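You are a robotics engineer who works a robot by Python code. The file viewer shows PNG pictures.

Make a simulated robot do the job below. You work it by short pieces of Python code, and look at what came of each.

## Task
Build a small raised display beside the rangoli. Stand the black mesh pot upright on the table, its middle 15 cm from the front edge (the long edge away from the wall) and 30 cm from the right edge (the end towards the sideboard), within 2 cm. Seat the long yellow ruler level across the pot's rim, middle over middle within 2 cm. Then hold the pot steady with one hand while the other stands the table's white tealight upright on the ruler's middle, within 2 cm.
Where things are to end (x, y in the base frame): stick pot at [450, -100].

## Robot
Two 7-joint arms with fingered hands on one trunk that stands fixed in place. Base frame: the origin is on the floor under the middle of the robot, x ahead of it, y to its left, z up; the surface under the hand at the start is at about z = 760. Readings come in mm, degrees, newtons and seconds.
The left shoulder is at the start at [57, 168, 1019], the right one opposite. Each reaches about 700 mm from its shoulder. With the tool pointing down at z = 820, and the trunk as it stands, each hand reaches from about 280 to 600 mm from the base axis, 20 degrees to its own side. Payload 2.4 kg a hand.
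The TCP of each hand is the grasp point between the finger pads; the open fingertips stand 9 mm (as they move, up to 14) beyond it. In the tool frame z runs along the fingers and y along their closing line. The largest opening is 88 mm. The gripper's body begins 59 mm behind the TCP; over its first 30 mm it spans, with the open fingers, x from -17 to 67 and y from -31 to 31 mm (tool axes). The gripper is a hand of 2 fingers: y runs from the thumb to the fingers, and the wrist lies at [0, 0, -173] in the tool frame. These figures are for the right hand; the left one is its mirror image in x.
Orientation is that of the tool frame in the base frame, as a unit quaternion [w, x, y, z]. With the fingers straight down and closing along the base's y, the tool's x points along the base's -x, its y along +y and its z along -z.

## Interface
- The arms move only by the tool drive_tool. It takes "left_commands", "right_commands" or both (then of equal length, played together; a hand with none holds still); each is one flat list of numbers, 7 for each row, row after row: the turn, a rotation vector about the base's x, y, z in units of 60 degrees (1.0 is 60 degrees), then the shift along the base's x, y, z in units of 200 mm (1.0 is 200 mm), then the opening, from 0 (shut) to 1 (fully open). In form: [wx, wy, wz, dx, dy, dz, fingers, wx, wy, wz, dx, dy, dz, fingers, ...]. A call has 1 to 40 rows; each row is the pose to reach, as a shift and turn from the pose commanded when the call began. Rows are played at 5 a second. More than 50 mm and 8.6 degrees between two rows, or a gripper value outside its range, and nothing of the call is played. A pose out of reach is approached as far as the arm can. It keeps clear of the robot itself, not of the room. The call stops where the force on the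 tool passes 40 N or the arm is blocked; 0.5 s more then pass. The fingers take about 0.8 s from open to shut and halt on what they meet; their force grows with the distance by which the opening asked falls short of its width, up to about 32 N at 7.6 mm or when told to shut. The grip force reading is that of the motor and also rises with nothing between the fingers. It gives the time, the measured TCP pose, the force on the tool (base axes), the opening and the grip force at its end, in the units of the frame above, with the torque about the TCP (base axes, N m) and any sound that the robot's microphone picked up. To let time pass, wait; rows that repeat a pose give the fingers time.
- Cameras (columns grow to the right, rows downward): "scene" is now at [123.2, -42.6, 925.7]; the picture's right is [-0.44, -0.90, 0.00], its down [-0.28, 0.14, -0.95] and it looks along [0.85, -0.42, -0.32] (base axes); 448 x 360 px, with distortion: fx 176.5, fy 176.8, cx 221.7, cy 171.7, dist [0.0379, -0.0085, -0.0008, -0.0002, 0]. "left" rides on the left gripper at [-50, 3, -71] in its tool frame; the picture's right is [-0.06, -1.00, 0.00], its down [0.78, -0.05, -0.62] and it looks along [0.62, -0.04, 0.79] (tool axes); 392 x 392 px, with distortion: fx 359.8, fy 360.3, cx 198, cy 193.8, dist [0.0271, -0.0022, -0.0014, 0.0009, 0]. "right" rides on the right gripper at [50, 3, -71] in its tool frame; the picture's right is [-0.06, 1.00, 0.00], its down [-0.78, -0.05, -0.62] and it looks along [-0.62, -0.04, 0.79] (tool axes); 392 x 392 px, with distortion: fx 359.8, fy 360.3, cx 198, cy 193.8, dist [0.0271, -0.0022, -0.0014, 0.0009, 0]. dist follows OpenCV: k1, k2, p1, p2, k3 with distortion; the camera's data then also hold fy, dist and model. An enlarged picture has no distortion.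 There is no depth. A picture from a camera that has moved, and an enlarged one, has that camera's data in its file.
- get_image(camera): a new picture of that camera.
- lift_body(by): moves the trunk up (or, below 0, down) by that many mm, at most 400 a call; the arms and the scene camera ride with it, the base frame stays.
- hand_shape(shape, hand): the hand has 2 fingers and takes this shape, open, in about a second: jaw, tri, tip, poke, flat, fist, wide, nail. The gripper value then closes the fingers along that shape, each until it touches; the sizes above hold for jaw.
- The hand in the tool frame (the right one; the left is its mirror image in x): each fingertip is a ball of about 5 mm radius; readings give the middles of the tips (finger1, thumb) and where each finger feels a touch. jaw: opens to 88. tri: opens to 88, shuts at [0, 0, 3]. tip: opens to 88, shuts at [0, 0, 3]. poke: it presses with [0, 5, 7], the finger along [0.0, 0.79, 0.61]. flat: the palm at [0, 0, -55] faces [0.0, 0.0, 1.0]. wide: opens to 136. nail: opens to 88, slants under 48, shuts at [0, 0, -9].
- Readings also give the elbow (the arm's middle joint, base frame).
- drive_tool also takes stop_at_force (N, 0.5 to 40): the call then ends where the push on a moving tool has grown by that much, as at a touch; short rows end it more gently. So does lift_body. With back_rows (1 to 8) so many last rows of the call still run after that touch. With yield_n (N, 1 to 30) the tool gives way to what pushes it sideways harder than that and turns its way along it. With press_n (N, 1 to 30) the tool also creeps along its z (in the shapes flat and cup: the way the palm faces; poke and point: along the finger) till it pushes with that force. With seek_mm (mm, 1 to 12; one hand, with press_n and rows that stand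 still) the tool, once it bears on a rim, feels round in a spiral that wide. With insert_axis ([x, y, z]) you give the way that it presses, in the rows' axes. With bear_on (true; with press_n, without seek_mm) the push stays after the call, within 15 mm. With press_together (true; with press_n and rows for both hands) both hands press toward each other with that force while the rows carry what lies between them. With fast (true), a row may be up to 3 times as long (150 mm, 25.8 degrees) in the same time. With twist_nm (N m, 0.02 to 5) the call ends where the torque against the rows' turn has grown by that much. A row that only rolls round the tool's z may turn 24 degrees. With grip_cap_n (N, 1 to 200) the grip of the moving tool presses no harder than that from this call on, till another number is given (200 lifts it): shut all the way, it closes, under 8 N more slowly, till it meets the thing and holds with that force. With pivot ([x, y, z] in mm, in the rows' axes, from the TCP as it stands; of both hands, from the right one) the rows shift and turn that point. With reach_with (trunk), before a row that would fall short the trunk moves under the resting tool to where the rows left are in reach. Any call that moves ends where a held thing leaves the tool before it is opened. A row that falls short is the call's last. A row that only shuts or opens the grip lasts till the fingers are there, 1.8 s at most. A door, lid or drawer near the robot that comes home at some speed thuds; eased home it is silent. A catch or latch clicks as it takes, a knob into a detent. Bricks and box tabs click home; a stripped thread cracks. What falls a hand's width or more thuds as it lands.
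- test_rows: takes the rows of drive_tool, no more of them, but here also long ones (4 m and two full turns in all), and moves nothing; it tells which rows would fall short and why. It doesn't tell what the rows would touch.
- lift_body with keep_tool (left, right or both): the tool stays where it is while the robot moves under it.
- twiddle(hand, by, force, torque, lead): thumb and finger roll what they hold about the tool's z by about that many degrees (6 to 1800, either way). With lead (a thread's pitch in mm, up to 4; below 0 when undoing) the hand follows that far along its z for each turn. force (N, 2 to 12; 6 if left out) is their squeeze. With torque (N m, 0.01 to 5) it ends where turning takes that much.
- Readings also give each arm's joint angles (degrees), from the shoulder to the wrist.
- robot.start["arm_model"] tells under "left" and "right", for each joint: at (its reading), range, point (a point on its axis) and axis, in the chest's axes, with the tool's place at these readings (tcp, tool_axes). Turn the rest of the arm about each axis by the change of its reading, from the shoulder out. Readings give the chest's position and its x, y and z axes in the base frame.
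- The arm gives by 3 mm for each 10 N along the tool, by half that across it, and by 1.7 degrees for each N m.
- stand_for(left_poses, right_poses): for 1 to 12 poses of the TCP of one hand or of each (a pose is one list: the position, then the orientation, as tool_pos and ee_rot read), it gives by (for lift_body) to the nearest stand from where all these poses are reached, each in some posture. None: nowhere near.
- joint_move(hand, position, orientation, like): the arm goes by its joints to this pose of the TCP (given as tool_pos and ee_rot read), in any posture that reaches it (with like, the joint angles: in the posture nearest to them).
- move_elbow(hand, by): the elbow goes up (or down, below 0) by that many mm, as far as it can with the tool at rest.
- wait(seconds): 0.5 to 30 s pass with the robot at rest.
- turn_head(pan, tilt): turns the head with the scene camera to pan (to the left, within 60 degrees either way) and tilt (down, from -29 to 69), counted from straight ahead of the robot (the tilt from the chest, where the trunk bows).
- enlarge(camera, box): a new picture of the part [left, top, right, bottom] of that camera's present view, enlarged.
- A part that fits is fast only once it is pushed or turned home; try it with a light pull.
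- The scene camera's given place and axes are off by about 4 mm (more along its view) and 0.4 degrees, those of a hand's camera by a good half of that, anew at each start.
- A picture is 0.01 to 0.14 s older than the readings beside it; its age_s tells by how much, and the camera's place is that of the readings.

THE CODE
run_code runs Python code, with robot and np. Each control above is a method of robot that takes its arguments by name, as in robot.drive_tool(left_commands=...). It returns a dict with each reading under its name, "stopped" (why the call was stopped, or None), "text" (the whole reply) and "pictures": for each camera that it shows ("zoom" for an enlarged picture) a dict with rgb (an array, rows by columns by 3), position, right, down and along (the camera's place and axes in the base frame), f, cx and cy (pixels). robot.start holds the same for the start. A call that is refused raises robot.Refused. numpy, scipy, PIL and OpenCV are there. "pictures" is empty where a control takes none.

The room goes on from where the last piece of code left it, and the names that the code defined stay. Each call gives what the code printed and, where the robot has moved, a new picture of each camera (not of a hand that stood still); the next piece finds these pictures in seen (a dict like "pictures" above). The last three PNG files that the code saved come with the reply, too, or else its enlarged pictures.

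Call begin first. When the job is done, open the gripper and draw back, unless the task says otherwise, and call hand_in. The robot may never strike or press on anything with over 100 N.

Request:
begin()

```text
The code runs in /workdir/runs/start0.
t: 0.0
left_tool_pos: [407.2, 63.9, 1106.1]
left_ee_rot: [-0.001, 0.0, 1.0, 0.0]
left_ft_force: [-0.1, -0.9, 0.6]
left_moment: [-0.01, -0.01, -0.02]
left_opening: 87.6
left_gripper_force: 0.0
left_shape: jaw
left_fingertips: [[-0.4, 48.8, 3.2], [0.3, -50.7, 3.1]]
left_joint angles: [131.4, 22.1, -83.0, 74.8, -63.5, 115.2, -29.4]
left_elbow: [274.0, 245.1, 1162.0]
right_tool_pos: [343.4, -219.5, 1061.8]
right_ee_rot: [0.0, 0.0, 1.0, 0.0]
right_ft_force: [-0.5, -0.9, -0.8]
right_moment: [0.01, 0.0, 0.01]
right_opening: 88.1
right_gripper_force: 0.0
right_shape: jaw
right_fingertips: [[-0.3, 49.8, 3.3], [0.3, -48.6, 2.6]]
right_joint angles: [134.9, 57.9, -88.4, 104.8, 118.9, -115.3, -36.3]
right_elbow: [190.0, -381.8, 1119.9]
trunk travel left (down, up): [-250.0, 600.0]
chest position: [41.6, -0.7, 1021.2]
chest axes: [[0.9886, -0.0001, -0.1508], [0.0002, 1.0, 0.0008], [0.1508, -0.0008, 0.9886]]
head pan, tilt: [-26.3, 18.2]
at 0 s; pictures: scene, right, left
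```

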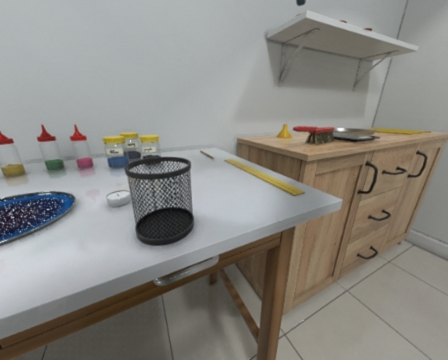

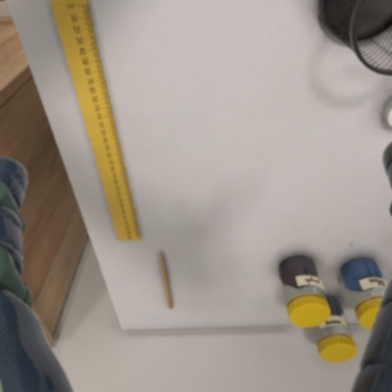

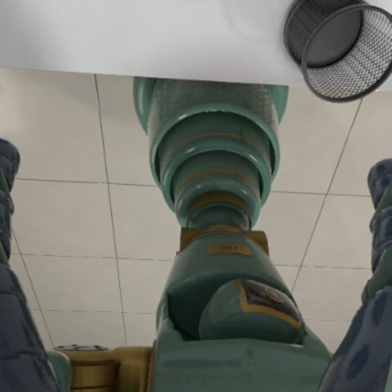

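```python
import json
s=robot.start
print(s.keys())
for k,v in s['pictures'].items():
    print(k,{a:b for a,b in v.items() if a!='rgb'})
print(s['arm_model'])
r=robot.enlarge(camera='scene',box=[80,110,260,260])
print(r['text'])
```

```text
dict_keys(['stopped', 'text', 't', 'left_tool_pos', 'left_ee_rot', 'left_ft_force', 'left_moment', 'left_opening', 'left_gripper_force', 'left_shape', 'left_fingertips', 'left_joint angles', 'left_elbow', 'right_tool_pos', 'right_ee_rot', 'right_ft_force', 'right_moment', 'right_opening', 'right_gripper_force', 'right_shape', 'right_fingertips', 'right_joint angles', 'right_elbow', 'trunk travel left (down, up)', 'chest position', 'chest axes', 'head pan, tilt', 'pictures', 'arm_model'])
scene {'position': array([123.2, -42.6, 925.7]), 'right': array([-0.443 , -0.8965,  0.001 ]), 'down': array([-0.2833,  0.139 , -0.9489]), 'along': array([ 0.8506, -0.4206, -0.3155]), 'f': 176.5, 'cx': 221.7, 'cy': 171.7, 'fy': 176.8, 'dist': array([ 0.0379, -0.0085, -0.0008, -0.0002,  0.    ]), 'model': 'radial', 'age_s': 0.032}
right {'position': array([ 292.3, -216.8, 1134.5]), 'right': array([6.140e-02, 9.981e-01, 8.000e-04]), 'down': array([ 0.7842, -0.0488,  0.6185]), 'along': array([ 0.6174, -0.0374, -0.7858]), 'f': 359.8, 'cx': 198.0, 'cy': 193.8, 'fy': 360.3, 'dist': array([ 0.0271, -0.0022, -0.0014,  0.0009,  0.    ]), 'model': 'radial', 'age_s': 0.056}
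left {'position': array([ 457.8,   66.3, 1176.4]), 'right': array([ 0.0609, -0.9981, -0.0016]), 'down': array([-0.7836, -0.0487,  0.6193]), 'along': array([-0.6183, -0.0365, -0.7851]), 'f': 359.8, 'cx': 198.0, 'cy': 193.8, 'fy': 360.3, 'dist': array([ 0.0271, -0.0022, -0.0014,  0.0009,  0.    ]), 'model': 'radial', 'age_s': 0.042}
{'left': {'at': [131.36, 22.14, -83.02, 74.82, -63.5, 115.16, -29.4], 'range': [[-66.0, 170.0], [-23.0, 147.0], [-147.0, 147.0], [2.0, 144.0], [-164.0, 164.0], [-115.0, 115.0], [-172.0, 172.0]], 'point': [[16.1, 104.6, -0.1], [16.1, 168.7, -0.2], [72.3, 199.3, 49.7], [208.9, 245.4, 175.3], [255.7, 199.0, 228.2], [319.1, 65.2, 311.2], [327.5, 65.2, 256.8]], 'axis': [[-0.0001, -1.0, 0.0008], [-0.6636, 0.0007, 0.7481], [-0.693, -0.3772, -0.6144], [0.693, -0.1133, -0.712], [-0.3735, 0.7883, -0.4889], [0.8611, 0.4906, 0.1334], [-0.1535, 0.0008, 0.9881]], 'slides': [False, False, False, False, False, False, False], 'tcp': [345.7, 65.1, 140.2], 'tool_axes': [[-0.9881, 0.0002, -0.1535], [0.0003, 1.0, -0.0007], [0.1535, -0.0008, -0.9881]]}, 'right': {'at': [134.93, 57.93, -88.4, 104.82, 118.91, -115.27, -36.27], 'range': [[-66.0, 170.0], [-23.0, 147.0], [-147.0, 147.0], [2.0, 144.0], [-164.0, 164.0], [-115.0, 115.0], [-172.0, 172.0]], 'point': [[16.1, -102.9, 0.1], [16.1, -167.0, 0.1], [46.4, -235.7, 30.7], [133.2, -381.5, 119.1], [184.1, -341.9, 173.6], [262.7, -218.0, 258.9], [271.1, -218.1, 204.6]], 'axis': [[-0.0001, -1.0, 0.0008], [0.709, -0.0007, -0.7053], [0.3744, -0.8471, 0.3771], [-0.7253, -0.0141, 0.6883], [0.4627, 0.7302, 0.5026], [0.7969, -0.5911, 0.1251], [0.1538, -0.0018, -0.9881]], 'slides': [False, False, False, False, False, False, False], 'tcp': [289.3, -218.3, 87.9], 'tool_axes': [[-0.9881, -0.0007, -0.1538], [-0.0004, 1.0, -0.0019],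 [0.1538, -0.0018, -0.9881]]}}
2.41 times; it has an f, cx and cy of its own
at 0 s; pictures: 002_zoom.png
```

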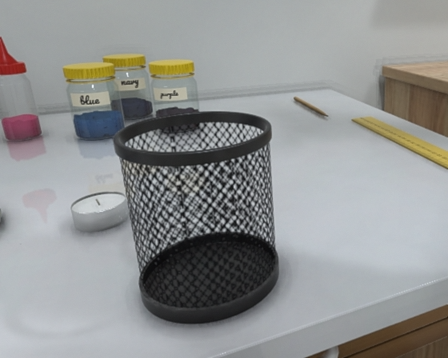

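```python
import cv2
from PIL import Image
from scipy.spatial.transform import Rotation as Rot
np.set_printoptions(precision=2,suppress=True,linewidth=150)
def ray(p,u,v):
    f=p['f']; fy=p.get('fy',f)
    if 'dist' in p and p['dist'] is not None:
        K=np.array([[f,0,p['cx']],[0,fy,p['cy']],[0,0,1]],float)
        x,y=cv2.undistortPoints(np.array([[[u,v]]],float),K,np.array(p['dist'],float))[0,0]
    else:
        x,y=(u-p['cx'])/f,(v-p['cy'])/fy
    d=np.array(p['along'])+x*np.array(p['right'])+y*np.array(p['down'])
    return np.array(p['position'],float),d/np.linalg.norm(d)
def hit(p,u,v,z=760):
    o,d=ray(p,u,v); return o+d*(z-o[2])/d[2]
def proj(p,P):
    P=np.atleast_2d(np.array(P,float))-np.array(p['position'])
    c=np.stack([P@np.array(p['right']),P@np.array(p['down']),P@np.array(p['along'])],1)
    f=p['f']; fy=p.get('fy',f)
    K=np.array([[f,0,p['cx']],[0,fy,p['cy']],[0,0,1]],float)
    d=np.array(p['dist'],float) if 'dist' in p and p['dist'] is not None else np.zeros(5)
    uv,_=cv2.projectPoints(c,np.zeros(3),np.zeros(3),K,d)
    return uv[:,0,:]
def tri(rays):
    A=np.zeros((3,3));b=np.zeros(3)
    for o,d in rays:
        M=np.eye(3)-np.outer(d,d);A+=M;b+=M@o
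    X=np.linalg.solve(A,b)
    return X,[np.linalg.norm(np.cross(X-o,d)) for o,d in rays]
def save(p,name,scale=2):
    im=p['rgb'] if isinstance(p,dict) else p
    Image.fromarray(np.asarray(im).astype(np.uint8)).resize((int(im.shape[1]*scale),int(im.shape[0]*scale)),Image.LANCZOS).save(name)
P0=robot.start['pictures']
print('table corner back right', hit(P0['right'],122,330), hit(P0['scene'],342,200),hit(P0['scene'],215,148))
print('front edge', hit(P0['left'],0,67),hit(P0['left'],300,84),hit(P0['scene'],0,320))
print('ruler', hit(P0['right'],117,240),hit(P0['right'],141,239),hit(P0['right'],53,0),hit(P0['right'],87,0), hit(P0['scene'],294,196),hit(P0['scene'],305,192))
print('pot base', hit(P0['scene'],165,230), 'tealight',hit(P0['scene'],119,201))
r=robot.turn_head(pan=15,tilt=25)
print(r['text'])
```

```text
table corner back right [ 902.03 -397.03  760.  ] [ 304.5  -399.28  760.  ] [ 919.14 -398.85  760.  ]
front edge [299.84 284.66 760.  ] [302.05 -63.32 760.  ] [300.15  75.66 760.  ]
ruler [ 665.43 -358.92  760.  ] [ 665.59 -323.39  760.  ] [ 351.69 -354.33  760.  ] [ 353.35 -323.09  760.  ] [ 358.44 -328.14  760.  ] [ 362.31 -365.37  760.  ]
pot base [360.93 -66.17 760.  ] tealight [495.13  -1.36 760.  ]
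t: 1.5
left_tool_pos: [407.5, 64.2, 1106.0]
left_ee_rot: [-0.001, 0.0, 1.0, 0.001]
left_ft_force: [0.6, -0.2, -0.7]
left_moment: [-0.01, -0.02, 0.01]
left_opening: 87.6
left_gripper_force: 0.0
left_shape: jaw
left_fingertips: [[-0.4, 48.8, 3.2], [0.3, -50.7, 3.1]]
left_joint angles: [131.3, 22.1, -83.0, 74.7, -63.5, 115.2, -29.5]
left_elbow: [274.0, 245.1, 1162.0]
right_tool_pos: [343.3, -220.4, 1063.8]
right_ee_rot: [-0.001, 0.0, 1.0, 0.0]
right_ft_force: [0.1, 0.7, -0.1]
right_moment: [-0.01, 0.02, -0.05]
right_opening: 88.1
right_gripper_force: 0.0
right_shape: jaw
right_fingertips: [[-0.3, 49.8, 3.3], [0.3, -48.6, 2.6]]
right_joint angles: [135.0, 58.0, -88.4, 104.9, 119.0, -115.3, -36.2]
right_elbow: [191.2, -381.3, 1120.0]
trunk travel left (down, up): [-250.0, 600.0]
chest position: [41.6, -0.7, 1021.2]
chest axes: [[0.9886, 0.0001, -0.1508], [0.0, 1.0, 0.0008], [0.1508, -0.0008, 0.9886]]
head pan, tilt: [15.1, 25.1]
at 1 s; pictures: scene
```

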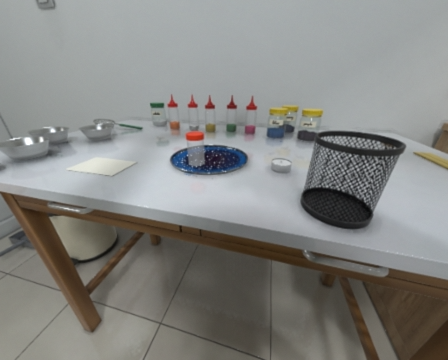

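```python
PS1=seen['scene']
r=robot.lift_body(by=200)
print(r['text'])
r=robot.turn_head(pan=-10,tilt=40)
print(r['text'])
```

```text
t: 4.3
left_tool_pos: [408.8, 62.1, 1305.0]
left_ee_rot: [-0.002, 0.0, 1.0, 0.001]
left_ft_force: [0.7, -0.2, -0.6]
left_moment: [0.01, -0.03, 0.01]
left_opening: 87.6
left_gripper_force: 0.1
left_shape: jaw
left_fingertips: [[-0.4, 48.8, 3.2], [0.3, -50.7, 3.1]]
left_joint angles: [124.9, 18.6, -85.2, 65.9, -66.3, 115.2, -36.0]
left_elbow: [253.7, 226.9, 1362.3]
right_tool_pos: [345.3, -219.9, 1261.4]
right_ee_rot: [-0.002, 0.0, 1.0, 0.0]
right_ft_force: [0.1, -0.1, 0.0]
right_moment: [0.03, 0.01, 0.0]
right_opening: 88.1
right_gripper_force: 0.1
right_shape: jaw
right_fingertips: [[-0.3, 49.8, 3.3], [-0.4, -49.4, 2.5]]
right_joint angles: [126.1, 54.6, -87.8, 98.6, 115.3, -115.4, -39.9]
right_elbow: [182.5, -370.8, 1317.2]
trunk travel left (down, up): [-450.0, 400.0]
chest position: [14.8, -1.2, 1219.1]
chest axes: [[0.9988, 0.0, -0.0485], [0.0, 1.0, 0.0008], [0.0485, -0.0008, 0.9988]]
head pan, tilt: [15.1, 25.1]
t: 5.6
left_tool_pos: [408.2, 63.6, 1305.5]
left_ee_rot: [-0.001, 0.0, 1.0, 0.001]
left_ft_force: [-0.6, 0.0, -0.5]
left_moment: [0.05, -0.03, -0.01]
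left_opening: 87.6
left_gripper_force: 0.1
left_shape: jaw
left_fingertips: [[-0.4, 48.8, 3.2], [0.3, -50.7, 3.1]]
left_joint angles: [125.0, 18.6, -85.2, 65.9, -66.2, 115.3, -35.9]
left_elbow: [252.3, 227.7, 1365.3]
right_tool_pos: [344.4, -220.2, 1263.0]
right_ee_rot: [-0.001, 0.0, 1.0, 0.0]
right_ft_force: [0.4, -0.7, 0.8]
right_moment: [0.02, 0.03, -0.01]
right_opening: 88.1
right_gripper_force: 0.1
right_shape: jaw
right_fingertips: [[-0.3, 49.8, 3.3], [-0.4, -49.4, 2.5]]
right_joint angles: [126.2, 54.6, -87.8, 98.6, 115.4, -115.4, -39.9]
right_elbow: [182.5, -370.8, 1317.2]
trunk travel left (down, up): [-450.0, 400.0]
chest position: [14.6, -1.2, 1219.1]
chest axes: [[0.9988, 0.0, -0.0484], [0.0, 1.0, 0.0008], [0.0484, -0.0008, 0.9988]]
head pan, tilt: [-10.1, 40.0]
at 6 s; pictures: scene, right, left
```

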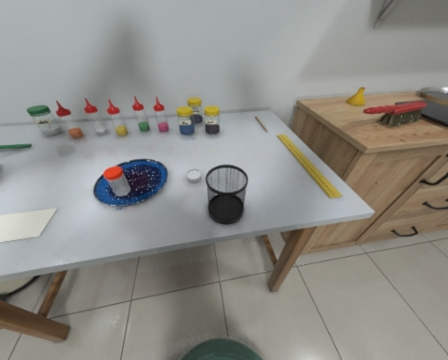

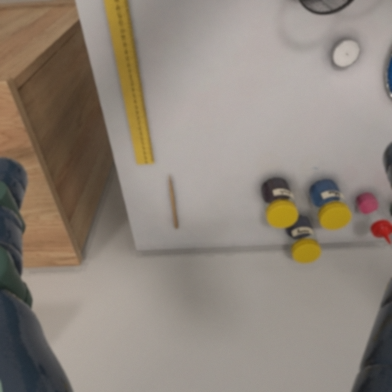

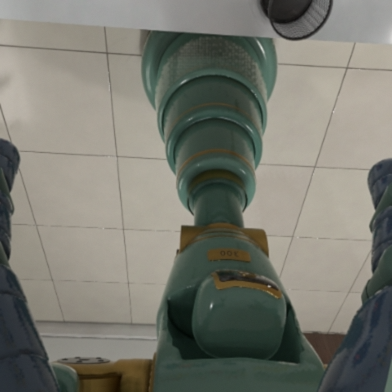

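```python
PS2=seen['scene'];PR2=seen['right'];PL2=seen['left']
Z1=robot.enlarge(camera='scene',box=[170,150,270,230])['pictures']['zoom']
Z2=robot.enlarge(camera='scene',box=[245,105,375,215])['pictures']['zoom']
Z3=robot.enlarge(camera='right',box=[290,0,392,102])['pictures']['zoom']
for z in (Z1,Z2,Z3): print({a:b for a,b in z.items() if a!='rgb'},z['rgb'].shape)
save(Z1,'z1.png');save(Z2,'z2.png');save(Z3,'z3.png')
```

```text
{'position': array([ 117.1,  -15.9, 1090.6]), 'right': array([-0.17, -0.98, -0.  ]), 'down': array([-0.64,  0.11, -0.76]), 'along': array([ 0.75, -0.13, -0.65]), 'f': 793.6, 'cx': 231.5, 'cy': 97.3, 'age_s': 0.029} (358, 448, 3)
{'position': array([ 117.1,  -15.9, 1090.6]), 'right': array([-0.17, -0.98, -0.  ]), 'down': array([-0.64,  0.11, -0.76]), 'along': array([ 0.75, -0.13, -0.65]), 'f': 579.2, 'cx': -60.1, 'cy': 216.9, 'age_s': 0.029} (358, 448, 3)
{'position': array([ 293.4, -217.9, 1334. ]), 'right': array([0.06, 1.  , 0.  ]), 'down': array([ 0.78, -0.05,  0.62]), 'along': array([ 0.62, -0.04, -0.79]), 'f': 1396.3, 'cx': -352.7, 'cy': 742.8, 'age_s': 0.052} (392, 392, 3)
at 6 s; pictures: z1.png, z2.png, z3.png
```

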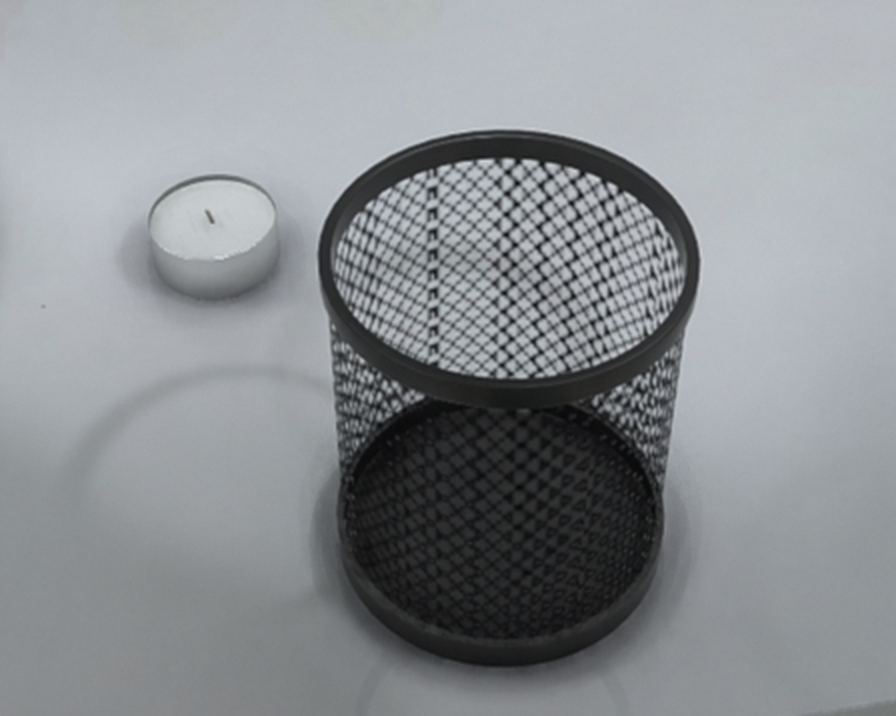

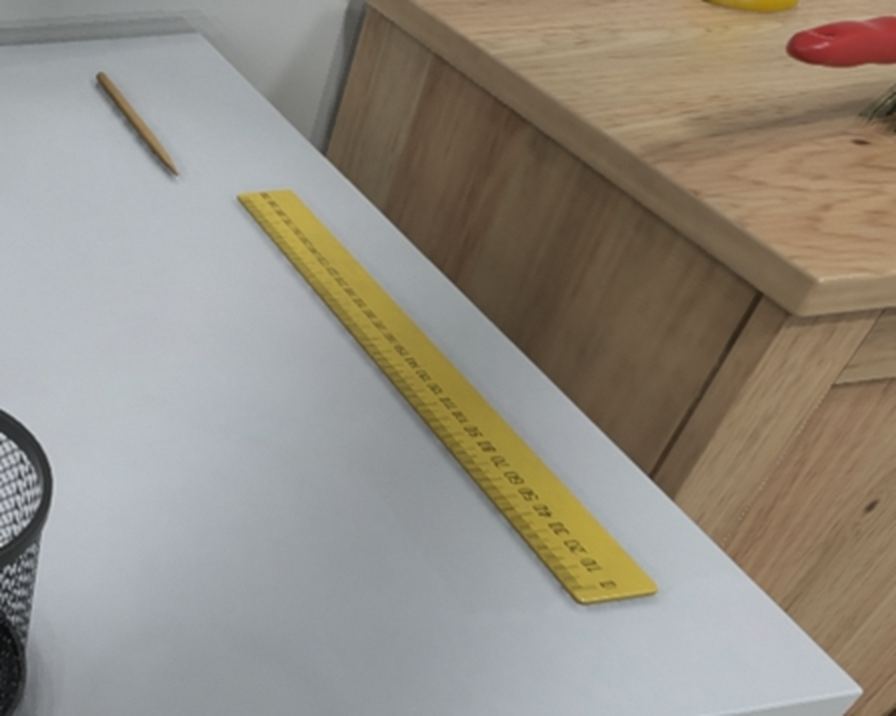

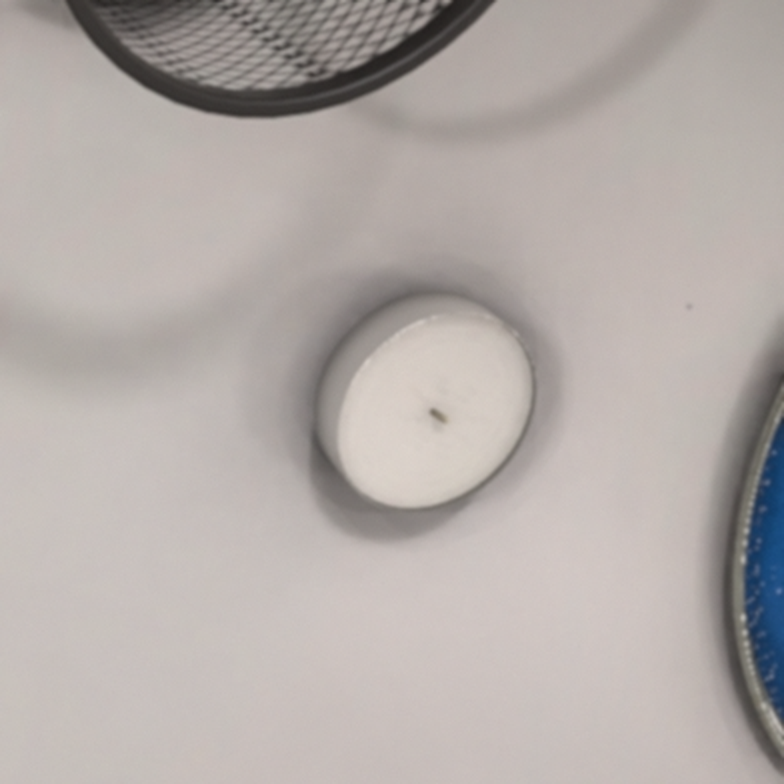

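```python
from scipy.optimize import least_squares
def circ(c,r,z,n=360):
    a=np.linspace(0,2*np.pi,n,endpoint=False)
    return np.stack([c[0]+r*np.cos(a),c[1]+r*np.sin(a),np.full(n,z)],1)
def cres(p,c,r,z,pts):
    out=[]
    for u,v in pts:
        h=hit(p,u,v,z); out.append(np.hypot(h[0]-c[0],h[1]-c[1])-r)
    return out
rim=np.array([(319,258),(700,262),(510,129),(400,152),(620,157),(520,390)])/2
base=np.array([(338,535),(664,530),(505,666),(400,633),(610,628)])/2
f=lambda x: cres(Z1,x[:2],x[2],x[3],rim)+cres(Z1,x[:2],x[4],760,base)
o=least_squares(f,[360,-66,40,860,40]);print(o.x,o.fun)
for u,v in [(237,196),(290,190),(581,604),(658,594)]: print(hit(Z2,u/2,v/2,761))
print(tri([ray(Z1,212/2,222/2),ray(Z3,437/2,412/2)]))
print(hit(Z1,148/2,220/2,776),hit(Z1,277/2,218/2,776),hit(Z1,213/2,298/2,760),hit(Z1,213/2,261/2,776))
r=robot.turn_head(pan=-55,tilt=20)
A=r['pictures']['scene']
Za=robot.enlarge(camera='scene',box=[150,90,380,275])['pictures']['zoom']
r=robot.turn_head(pan=35,tilt=30)
B=r['pictures']['scene']
save(A,'a.png');save(Za,'za.png');save(B,'b.png')
```

```text
[370.71 -70.88  42.03 855.96  42.03] [-0.55  0.03  0.58 -0.18 -0.21  0.34  0.21  0.03  0.65 -0.13 -0.77]
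[ 675.47 -326.02  761.  ]
[ 676.81 -359.55  761.  ]
[ 357.37 -325.79  761.  ]
[ 356.79 -357.64  761.  ]
(array([478.49,  -5.69, 779.66]), [np.float64(1.509552397223148), np.float64(1.5095523972231621)])
[488.34  14.66 776.  ] [482.45 -23.68 776.  ] [467.9   -2.04 760.  ] [466.58  -3.59 776.  ]
Traceback (most recent call last):
  File "code5", line 19, in <module>
    A=r['pictures']['scene']
      ~~~~~~~~~~~~~^^^^^^^^^
KeyError: 'scene'
at 7 s; pictures: scene
```

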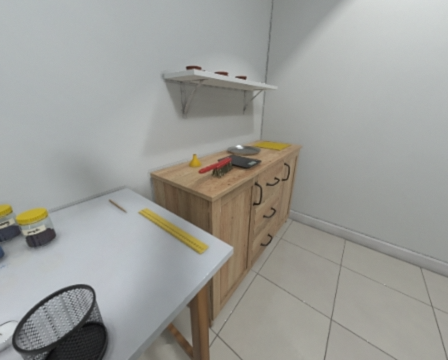

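```python
Za=robot.enlarge(camera='scene',box=[175,110,315,200])['pictures']['zoom']
r=robot.turn_head(pan=35,tilt=30)
B=robot.get_image(camera='scene')['pictures']['scene']
save(Za,'za.png');save(B,'b.png')
r=robot.turn_head(pan=-12,tilt=38)
```

```text
at 11 s; pictures: scene, za.png, b.png
```

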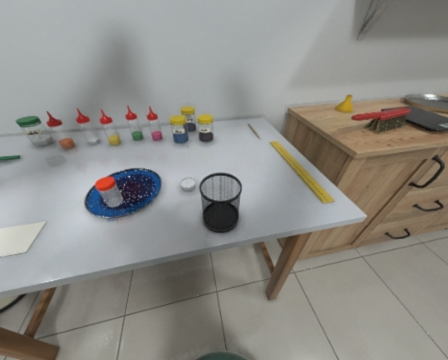

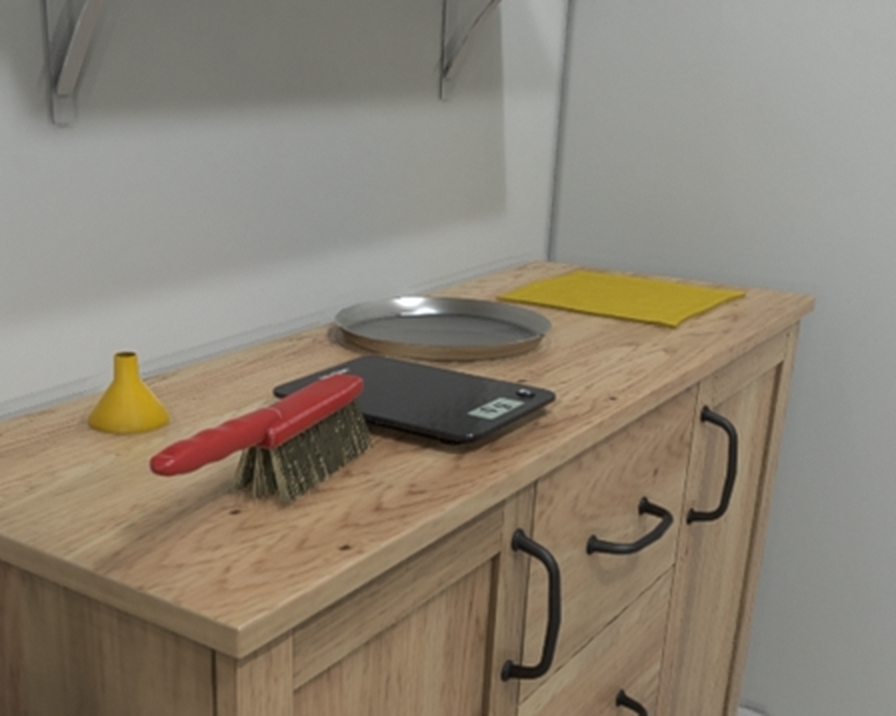

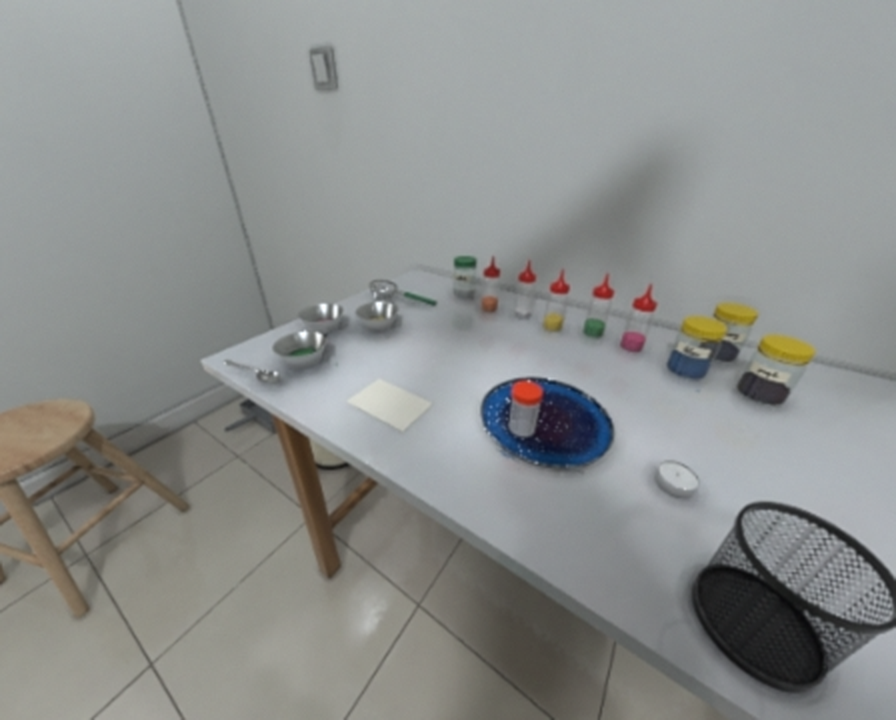

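```python
def q2R(q): return Rot.from_quat([q[1],q[2],q[3],q[0]])
def R2q(R):
    q=R.as_quat(); return [float(q[3]),float(q[0]),float(q[1]),float(q[2])]
S={}
def upd(r):
    for k,v in r.items():
        if k not in('pictures','text'): S[k]=v
    return r
upd(robot.wait(seconds=0.5))
GR={'left':1.0,'right':1.0}
def pose(h): return np.array(S[h+'_tool_pos'],float),q2R(S[h+'_ee_rot'])
def mkrows(h,pos=None,R=None,g=None,step=25,astep=7,hold=0,nmin=1,ease=True):
    p0,R0=pose(h)
    pos=p0 if pos is None else np.array(pos,float)
    rv=np.zeros(3) if R is None else (R*R0.inv()).as_rotvec(degrees=True)
    d=pos-p0
    n=max(nmin,int(np.ceil(np.linalg.norm(d)/step)),int(np.ceil(np.linalg.norm(rv)/astep)))
    g=GR[h] if g is None else g
    ts=list(np.arange(1,n+1)/n)
    if ease and n>=3:
        ts=[0.35/n]+ts[:-1]+[1-0.35/n,1.0]
    rows=[]
    for t in ts+[1.0]*hold:
        rows+=list(rv*t/60)+list(d*t/200)+[g]
    return [float(x) for x in rows]
def show(h):
    print(h,'t',S['t'],'pos',S[h+'_tool_pos'],'q',S[h+'_ee_rot'],'F',S[h+'_ft_force'],'M',S[h+'_moment'],'open',S[h+'_opening'],'grip',S[h+'_gripper_force'],'\n   J',S[h+'_joint angles'],'elbow',S[h+'_elbow'],'tips',S[h+'_fingertips'],'stopped',S['stopped'])
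def extra(r):
    std=('t:','left_tool_pos','left_ee_rot','left_ft','left_moment','left_opening','left_gripper','left_shape','left_fingertips','left_joint','left_elbow','trunk travel','chest','head pan','at ')
    std=std+tuple(s.replace('left','right') for s in std)
    for l in r['text'].split('\n'):
        if not l.startswith(std): print('   >>',l)
def move(h,pos=None,R=None,g=None,step=25,astep=7,hold=0,nmin=1,ease=True,**kw):
    rows=mkrows(h,pos,R,g,step,astep,hold,nmin,ease)
    if g is not None: GR[h]=g
    r=upd(robot.drive_tool(**{h+'_commands':rows},**kw)); show(h); extra(r); return r
def rel(h,d,**kw): return move(h,pose(h)[0]+np.array(d,float),**kw)
def grip(h,g,n=3,**kw):
    GR[h]=g
    r=upd(robot.drive_tool(**{h+'_commands':[0,0,0,0,0,0,float(g)]*n},**kw)); show(h); extra(r); return r
def test(h,pos=None,R=None):
    r=robot.test_rows(**{h+'_commands':mkrows(h,pos,R)}); print(r['text'])
def Rz(a): return Rot.from_euler('z',a,degrees=True)
RD=q2R([0,0,1,0]); LD=q2R([0,1,0,0])
def pic(c): return robot.get_image(camera=c)['pictures'][c]
def zoom(c,box): return robot.enlarge(camera=c,box=[int(b) for b in box])['pictures']['zoom']
def frame(z,x):
    z=np.array(z,float);z/=np.linalg.norm(z);x=np.array(x,float);x-=z*(x@z);x/=np.linalg.norm(x)
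    return Rot.from_matrix(np.stack([x,np.cross(z,x),z],1))
t=np.radians(25)
RS=frame([0,np.cos(t),-np.sin(t)],[0,0,1])
rp=[[370,-70,835]+R2q(RD),[450,-100,835]+R2q(RD),[515,-342,765]+R2q(RD),[515,-342,900]+R2q(RD),[450,-100,900]+R2q(RD),[450,-100,805]+R2q(RS),[450,-200,850]+R2q(RS)]
lp=[[484,-4,768]+R2q(LD),[450,-100,870]+R2q(LD),[450,-100,920]+R2q(LD)]
print(robot.stand_for(right_poses=rp)['text'])
print(robot.stand_for(left_poses=lp)['text'])
print(robot.stand_for(left_poses=lp,right_poses=rp)['text'])
```

```text
by: None
by: -300.0
by: None
at 11 s; pictures: scene
```

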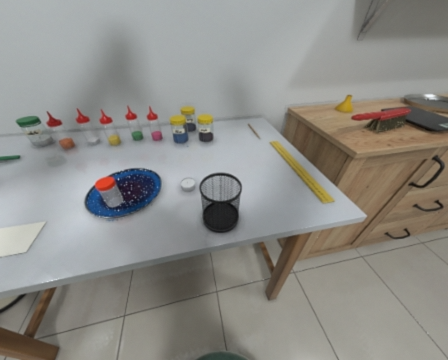

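```python
for p in rp: print('R',np.round(p,2),robot.stand_for(right_poses=[p])['text'])
for p in lp: print('L',np.round(p,2),robot.stand_for(left_poses=[p])['text'])
AM=robot.start['arm_model']
def fk(h,q,chest=None):
    m=AM[h]
    Rc=np.eye(3);tc=np.zeros(3);pts=[]
    for i in range(7):
        a=np.array(m['axis'][i]);a=a/np.linalg.norm(a);p=np.array(m['point'][i])
        pts.append(Rc@p+tc)
        Ri=Rot.from_rotvec(a*np.radians(q[i]-m['at'][i])).as_matrix()
        tc=Rc@(p-Ri@p)+tc;Rc=Rc@Ri
    P=Rc@np.array(m['tcp'])+tc; Rt=Rc@np.array(m['tool_axes']).T
    cp,ca=chest if chest is not None else (S['chest position'],S['chest axes'])
    C=np.array(ca).T;cp=np.array(cp)
    return C@P+cp,Rot.from_matrix(C@Rt),np.array(pts)@C.T+cp
for h in('left','right'):
    P,R,pts=fk(h,S[h+'_joint angles']);print(P,np.round(R2q(R),3),S[h+'_tool_pos']);print(pts)
```

```text
R [370. -70. 835.   0.   0.   1.   0.] by: 0.0
R [ 450. -100.  835.    0.    0.    1.    0.] by: -200.0
R [ 515. -342.  765.    0.    0.    1.    0.] by: -400.0
R [ 515. -342.  900.    0.    0.    1.    0.] by: -200.0
R [ 450. -100.  900.    0.    0.    1.    0.] by: -100.0
R [ 450.   -100.    805.     -0.38    0.6     0.6     0.38] by: -300.0
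R [ 450.   -200.    850.     -0.38    0.6     0.6     0.38] by: -300.0
L [484.  -4. 768.   0.   1.   0.   0.] by: -400.0
L [ 450. -100.  870.    0.    1.    0.    0.] by: -200.0
L [ 450. -100.  920.    0.    1.    0.    0.] by: -200.0
[ 403.22   63.63 1306.16] [0. 0. 1. 0.] [408.2, 63.6, 1305.7]
[[  30.68  103.4  1218.3 ]
 [  30.67  167.5  1218.26]
 [  95.55  193.36 1259.56]
 [ 253.04  227.71 1362.39]
 [ 312.98  187.79 1406.6 ]
 [ 403.     63.55 1479.22]
 [ 403.01   63.61 1424.17]]
[ 339.43 -219.37 1263.24] [ 0. -0.  1. -0.] [344.3, -220.2, 1263.2]
[[  30.69 -104.1  1218.34]
 [  30.68 -168.2  1218.29]
 [  69.73 -234.31 1244.34]
 [ 179.11 -372.75 1318.35]
 [ 240.96 -337.02 1363.37]
 [ 339.01 -219.24 1436.29]
 [ 339.1  -219.28 1381.34]]
at 11 s; pictures: scene
```

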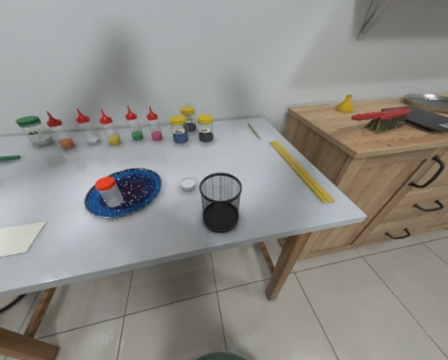

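```python
def chest_at(dz):
    # rough extrapolation, dz from the start height
    x=41.6-dz*0.134; pit=np.radians(8.67-dz*0.0295)
    return ([x+4,-0.7,1021.2+dz*0.99],[[np.cos(pit),0,-np.sin(pit)],[0,1,0],[np.sin(pit),0,np.cos(pit)]])
def ik(h,pos,R,chest,q0=None,n=12,seed=0):
    rg=np.array(AM[h]['range']);mid=rg.mean(1);half=(rg[:,1]-rg[:,0])/2
    rs=np.random.RandomState(seed);out=[]
    for k in range(n if q0 is None else 1):
        s=np.clip(np.array(q0),rg[:,0]+.1,rg[:,1]-.1) if q0 is not None else mid+half*rs.uniform(-.8,.8,7)
        def f(q):
            P,Rt,_=fk(h,q,chest)
            return np.r_[P-pos,3*(Rt*R.inv()).as_rotvec(degrees=True),0.5*((q-mid)/half)**3]
        o=least_squares(f,s,bounds=(rg[:,0],rg[:,1]),max_nfev=40)
        e=np.linalg.norm(o.fun[:6]);out.append((round(e,1),round(o.cost,2),o.x))
    out.sort(key=lambda a:a[1]);return out
import time;t0=time.time()
for dz in(0,-80,-150):
    ch=chest_at(dz);print('dz',dz)
    for p in rp:
        e,c,q=ik('right',np.array(p[:3]),q2R(p[3:]),ch,q0=[60,40,-60,70,115,-80,-36])[0]
        print(' R',p[:3],e,np.round(q),np.round(fk('right',q,ch)[2][3]))
    for p in lp:
        e,c,q=ik('left',np.array(p[:3]),q2R(p[3:]),ch,q0=[60,40,-60,70,-65,80,144])[0]
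        print(' L',p[:3],e,np.round(q),np.round(fk('left',q,ch)[2][3]))
print(time.time()-t0)
```

```text
dz 0
 R [370, -70, 835] 0.0 [105.  37. -99. 116.  92. -83. -11.] [ 294. -307. 1039.]
 R [450, -100, 835] 0.0 [ 90.  34. -80.  94.  83. -96. -31.] [ 298. -299.  987.]
 R [515, -342, 765] 0.0 [ 80.  44. -70.  51.  76. -87. -85.] [ 265. -338.  959.]
 R [515, -342, 900] 0.0 [  98.   46.  -75.   54.   81. -102.  -83.] [ 268. -344. 1026.]
 R [450, -100, 900] 0.0 [ 100.   34.  -80.   93.   92. -100.  -31.] [ 301. -297. 1029.]
 R [450, -100, 805] 0.0 [ 47.  42. -38.  84. 114. -72.  16.] [ 212. -336.  867.]
 R [450, -200, 850] 0.0 [ 51.  52. -33.  76. 124. -86.  11.] [ 200. -370.  902.]
 L [484, -4, 768] 0.0 [ 93.  10. -99.  68. -91.  79. 148.] [331. 189. 990.]
 L [450, -100, 870] 0.0 [108.  -5. -99.  63. -77.  86. 156.] [ 326.  118. 1056.]
 L [450, -100, 920] 0.0 [ 116.   -6. -101.   60.  -68.   88.  154.] [ 317.  113. 1093.]
dz -80
 R [370, -70, 835] 0.0 [118.  37. -95. 116. 105. -89. -11.] [ 294. -309. 1005.]
 R [450, -100, 835] 0.0 [108.  35. -85.  96.  97. -98. -29.] [ 306. -302.  970.]
 R [515, -342, 765] 0.0 [ 91.  50. -71.  61.  79. -97. -80.] [ 265. -357.  914.]
 R [515, -342, 900] 0.0 [ 118.   45.  -90.   50.   92. -107.  -84.] [ 275. -338. 1000.]
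 R [450, -100, 900] 0.0 [ 121.   33.  -91.   90.  107. -100.  -32.] [ 298. -294. 1022.]
 R [450, -100, 805] 0.0 [ 55.  46. -35.  95. 116. -74.  30.] [ 227. -352.  813.]
 R [450, -200, 850] 0.0 [ 60.  56. -30.  84. 127. -88.  23.] [ 211. -383.  850.]
 L [484, -4, 768] 0.0 [106.  13. -98.  75. -83.  85. 151.] [341. 201. 961.]
 L [450, -100, 870] 0.0 [120.  -5. -96.  62. -70.  93. 156.] [ 325.  117. 1023.]
 L [450, -100, 920] 0.0 [128.  -8. -99.  54. -61.  96. 151.] [ 310.  105. 1055.]
dz -150
 R [370, -70, 835] 0.0 [127.  36. -88. 113. 114. -97. -12.] [ 295. -306.  966.]
 R [450, -100, 835] 0.0 [ 120.   34.  -85.   92.  105. -104.  -29.] [ 309. -297.  941.]
 R [515, -342, 765] 0.0 [  98.   50.  -64.   63.   77. -108.  -80.] [ 275. -358.  866.]
 R [515, -342, 900] 0.0 [ 133.   38. -104.   38.  101. -111.  -91.] [ 285. -312.  978.]
 R [450, -100, 900] 0.0 [ 135.   30.  -95.   83.  117. -104.  -35.] [ 292. -280. 1000.]
 R [450, -100, 805] 0.0 [ 64.  47. -32.  99. 118. -77.  41.] [ 248. -356.  767.]
 R [450, -200, 850] 0.0 [ 72.  58. -32.  86. 131. -90.  32.] [ 228. -389.  810.]
 L [484, -4, 768] 0.0 [116.  13. -95.  76. -77.  92. 152.] [344. 204. 928.]
 L [450, -100, 870] 0.0 [129.  -7. -92.  54. -66. 101. 153.] [319. 106. 985.]
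 L [450, -100, 920] 0.0 [136. -13. -96.  40. -58. 106. 145.] [ 297.   81. 1009.]
4.295888662338257
at 11 s; pictures: none, as the robot has not moved
```

```python
r=upd(robot.lift_body(by=-200));extra(r)
move('left',[390,200,1040],Rz(90)*RD)
move('left',[380,180,1010],Rz(179.9)*RD)
show('right')
print(S['chest position'],S['chest axes'])
```

```text
left t 18.1 pos [390.9, 200.2, 1040.7] q [0.0, -0.706, 0.708, 0.002] F [0.7, 0.1, -0.3] M [0.02, -0.04, 0.03] open 87.6 grip 0.0 
   J [146.8, 48.6, -114.7, 97.2, -58.4, 99.7, 44.3] elbow [196.6, 355.8, 1158.6] tips [[-0.4, 48.8, 3.2], [0.3, -50.7, 3.1]] stopped None
   >> left joints allow a turn about the tool's z of: [220.0, -140.0]
left t 21.6 pos [377.9, 180.9, 1008.6] q [-0.003, 1.0, -0.001, -0.002] F [1.0, -0.4, -0.6] M [0.01, 0.01, 0.03] open 87.6 grip 0.1 
   J [149.5, 48.1, -121.0, 105.7, -57.1, 91.7, 138.8] elbow [193.7, 350.6, 1162.8] tips [[-0.4, 48.8, 3.2], [0.3, -50.7, 3.1]] stopped None
   >> left joints allow a turn about the tool's z of: [320.0, -40.0]
right t 21.6 pos [344.3, -218.1, 1063.6] q [-0.001, 0.0, 1.0, 0.0] F [0.1, 1.0, -0.2] M [0.01, -0.01, -0.01] open 88.1 grip 0.1 
   J [135.1, 57.8, -88.4, 104.5, 119.0, -115.4, -36.3] elbow [189.8, -382.2, 1121.7] tips [[-0.3, 49.8, 3.3], [-0.4, -49.4, 2.5]] stopped None
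[40.9, -0.4, 1019.4] [[0.9885, 0.0, -0.1513], [0.0, 1.0, 0.0002], [0.1513, -0.0002, 0.9885]]
at 22 s; pictures: scene, right, left
```

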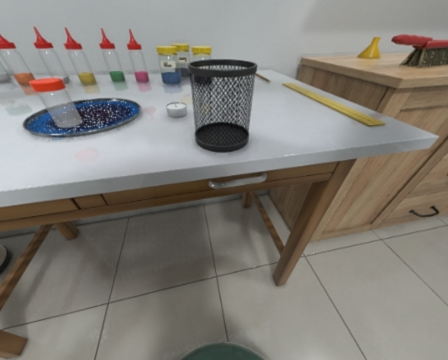

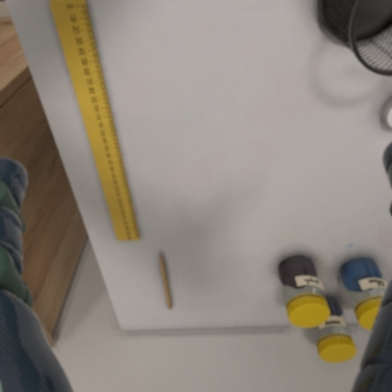

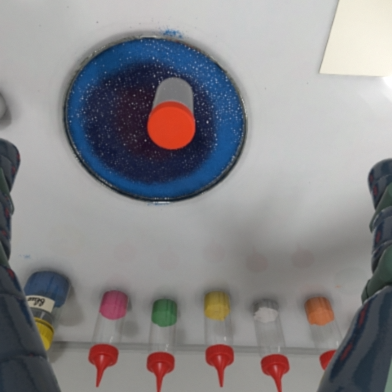

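```python
upd(robot.turn_head(pan=-15,tilt=15))
move('right',[310,-70,950],RD)
PRa=pic('right');PSa=pic('scene');Zs=zoom('scene',[130,110,310,254])
save(PRa,'a.png');save(Zs,'b.png')
```

```text
right t 25.8 pos [309.9, -71.5, 950.6] q [-0.001, 0.0, 1.0, 0.0] F [-0.1, 0.3, -0.6] M [0.02, 0.03, 0.04] open 88.1 grip 0.0 
   J [126.8, 39.1, -96.4, 125.4, 114.6, -87.1, -5.7] elbow [258.8, -317.8, 1127.5] tips [[-0.3, 49.8, 3.3], [-0.4, -49.4, 2.5]] stopped None
   >> right joints allow a turn about the tool's z of: [210.0, -170.0]
at 26 s; pictures: scene, right, a.png, b.png
```

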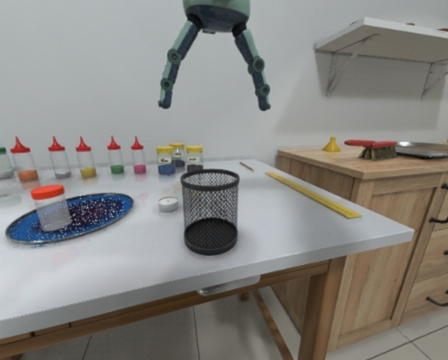

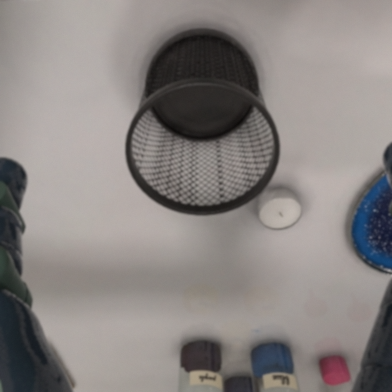

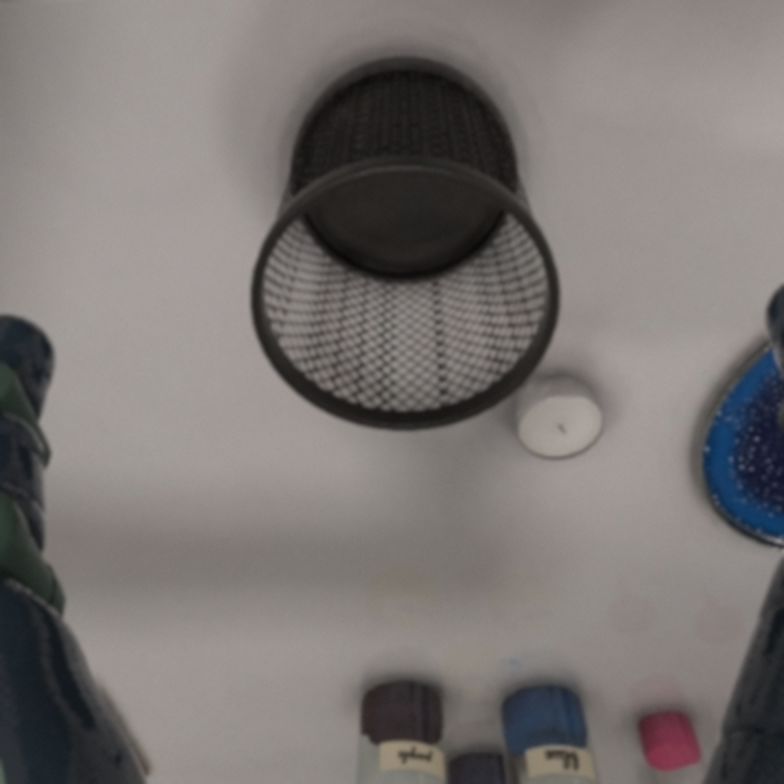

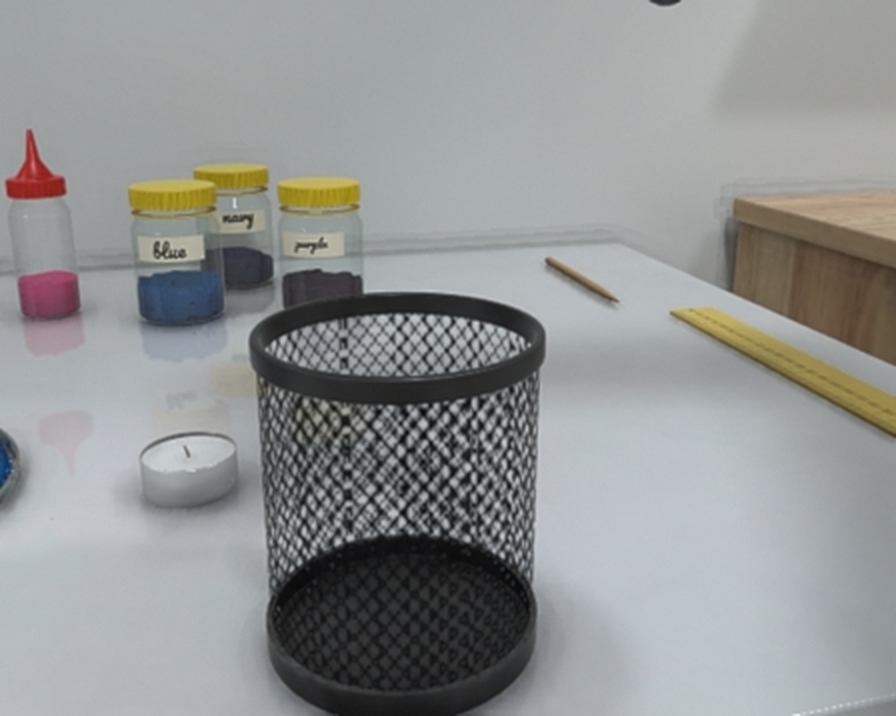

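```python
rimR=np.array([(251,297),(560,297),(405,430),(300,392),(510,392),(405,163),(300,198),(510,198)])/2
baseR=np.array([(405,57),(293,160),(517,160),(330,88),(480,88)])/2
f=lambda x: cres(PRa,x[:2],x[2],x[3],rimR)+cres(PRa,x[:2],x[2],760,baseR)
o=least_squares(f,[360,-66,40,860]);print(o.x,o.fun)
rimS=np.array([(249,340),(546,334),(398,292),(398,379),(300,305),(490,302)])/2
f=lambda x: cres(PRa,x[:2],x[2],x[3],rimR)+cres(Zs,x[:2],x[2],x[3],rimS)
o=least_squares(f,[360,-66,40,860]);print(o.x,o.fun)
print('tea',tri([ray(PRa,562/2,430/2),ray(Zs,188/2,456/2)]),hit(PRa,559/2,427/2,776))
r=upd(robot.hand_shape(shape='wide',hand='right'));show('right');extra(r)
```

```text
[367.15 -70.79  42.07 854.15] [ 0.24 -0.23  0.58 -0.25 -0.42  0.03  0.45 -0.28  0.49 -0.41  0.48 -0.48 -0.19]
[363.1  -70.36  40.62 860.67] [ 0.34 -0.68  0.32 -0.25 -0.84 -0.09  0.48 -0.57  0.72  0.    1.1   0.39  0.48 -1.41]
tea (array([483.86,  -4.5 , 775.51]), [np.float64(0.46022886819887937), np.float64(0.46022886819892617)]) [481.34  -6.59 776.  ]
right t 26.7 pos [310.0, -71.6, 950.6] q [-0.001, 0.0, 1.0, 0.0] F [0.3, -0.5, 0.1] M [-0.01, -0.01, 0.01] open 135.1 grip 0.0 
   J [126.8, 39.1, -96.4, 125.4, 114.6, -87.2, -5.7] elbow [258.8, -317.8, 1127.5] tips [[0.2, 72.6, -12.5], [0.2, -72.7, -13.5]] stopped None
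at 27 s; pictures: scene, right
```

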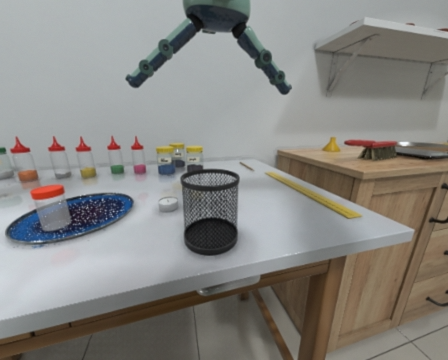

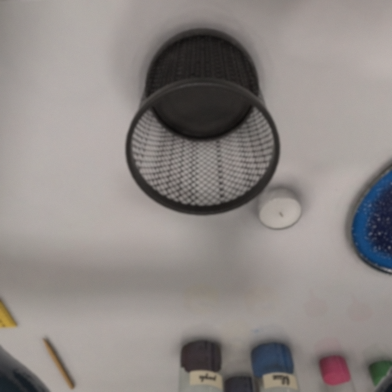

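```python
move('right',[365.5,-70.6,885],RD,g=0.8,hold=2)
Zs=zoom('scene',[130,60,310,260]);save(Zs,'b.png')
```

```text
right t 28.4 pos [364.0, -71.1, 885.3] q [0.002, -0.001, 1.0, -0.002] F [0.6, -0.4, 0.0] M [0.0, -0.01, 0.0] open 106.1 grip 0.1 
   J [116.5, 36.5, -102.4, 116.5, 101.9, -82.4, -12.4] elbow [278.6, -305.3, 1087.5] tips [[-0.1, 60.1, -3.1], [-0.5, -59.6, -2.7]] stopped None
   >> left_mean force: [-0.14, 0.37, -0.09]
   >> right_mean force: [0.1, -0.09, 0.27]
   >> right joints allow a turn about the tool's z of: [200.0, -160.0]
at 28 s; pictures: scene, right, b.png
```

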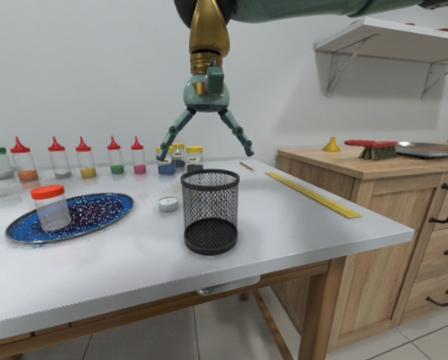

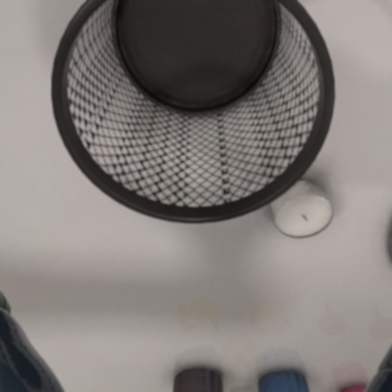

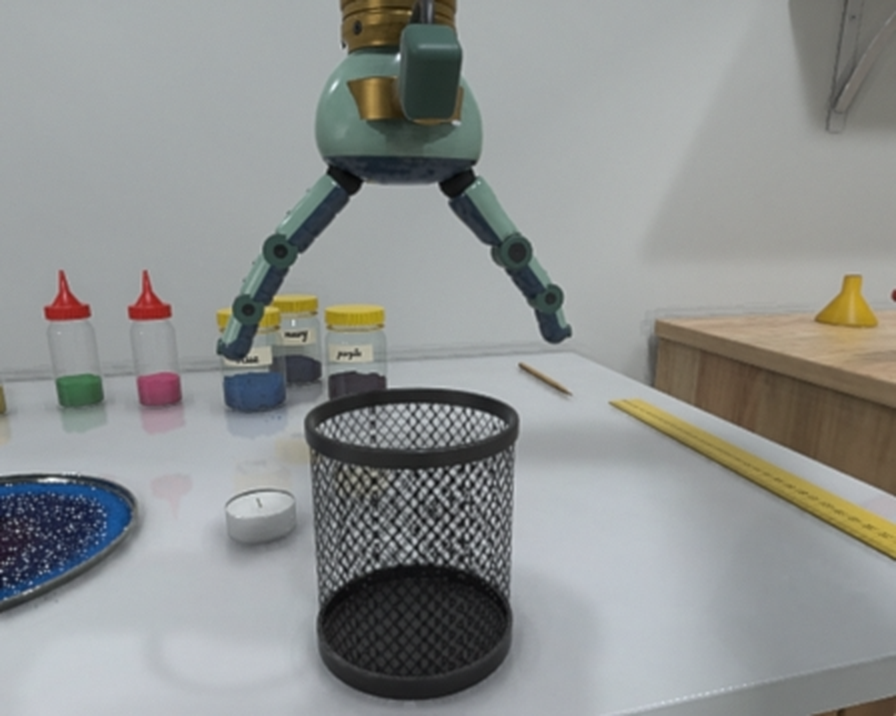

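```python
PRb=seen['right']
def edgefit(p,c,r,z,thr=None,span=6,angles=None):
    # dark-to-bright outer edge along radial lines
    im=cv2.GaussianBlur(p['rgb'].astype(np.float32).mean(2),(0,0),0.6);pts=[]
    for a in (np.arange(0,360,10) if angles is None else angles):
        rr=np.linspace(r-span,r+span,61)
        P=np.stack([c[0]+rr*np.cos(np.radians(a)),c[1]+rr*np.sin(np.radians(a)),np.full(61,z)],1)
        uv=proj(p,P)
        if uv.min()<2 or uv[:,0].max()>im.shape[1]-3 or uv[:,1].max()>im.shape[0]-3: continue
        v=cv2.remap(im,uv[:,0:1].astype(np.float32),uv[:,1:2].astype(np.float32),cv2.INTER_LINEAR)[:,0]
        g=np.gradient(v);i=np.argmax(g)
        if g[i]>1.5: pts.append(uv[i])
    return np.array(pts)
ang=np.arange(-100,101,10)
e1=edgefit(PRa,(365.5,-70.6),41.5,857,angles=ang,span=4);e2=edgefit(PRb,(365.5,-70.6),41.5,857,angles=ang,span=4)
f=lambda x: cres(PRa,x[:2],x[2],x[3],e1)+cres(PRb,x[:2],x[2],x[3],e2)
o=least_squares(f,[360,-66,40,860],loss='soft_l1');print(o.x,o.fun)
print(hit(Zs,413/2,430/2,857), proj(Zs,pose('right')[0])*2)
print(tri([ray(PRa,562/2,430/2),ray(PRb,304,217)]))
```

```text
[363.93 -72.04  40.99 858.8 ] [-1.33 -1.01 -0.77 -0.75 -0.3  -0.09 -0.11 -0.38  0.15  0.16  0.68  0.52  1.01  1.07  0.96  1.35  1.03  0.8   0.52  0.99  0.37  1.18  0.88  0.89
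  0.8   0.5   0.35  0.1  -0.02 -0.25 -0.37 -0.49 -0.64 -0.81 -0.76 -0.87 -0.9  -0.98 -0.84 -0.74 -0.7  -0.57]
[355.06 -68.36 857.  ] [[414.3  351.06]]
(array([507.03,   1.83, 748.52]), [np.float64(0.7780346146636359), np.float64(0.7780346146635682)])
at 28 s; pictures: none, as the robot has not moved
```

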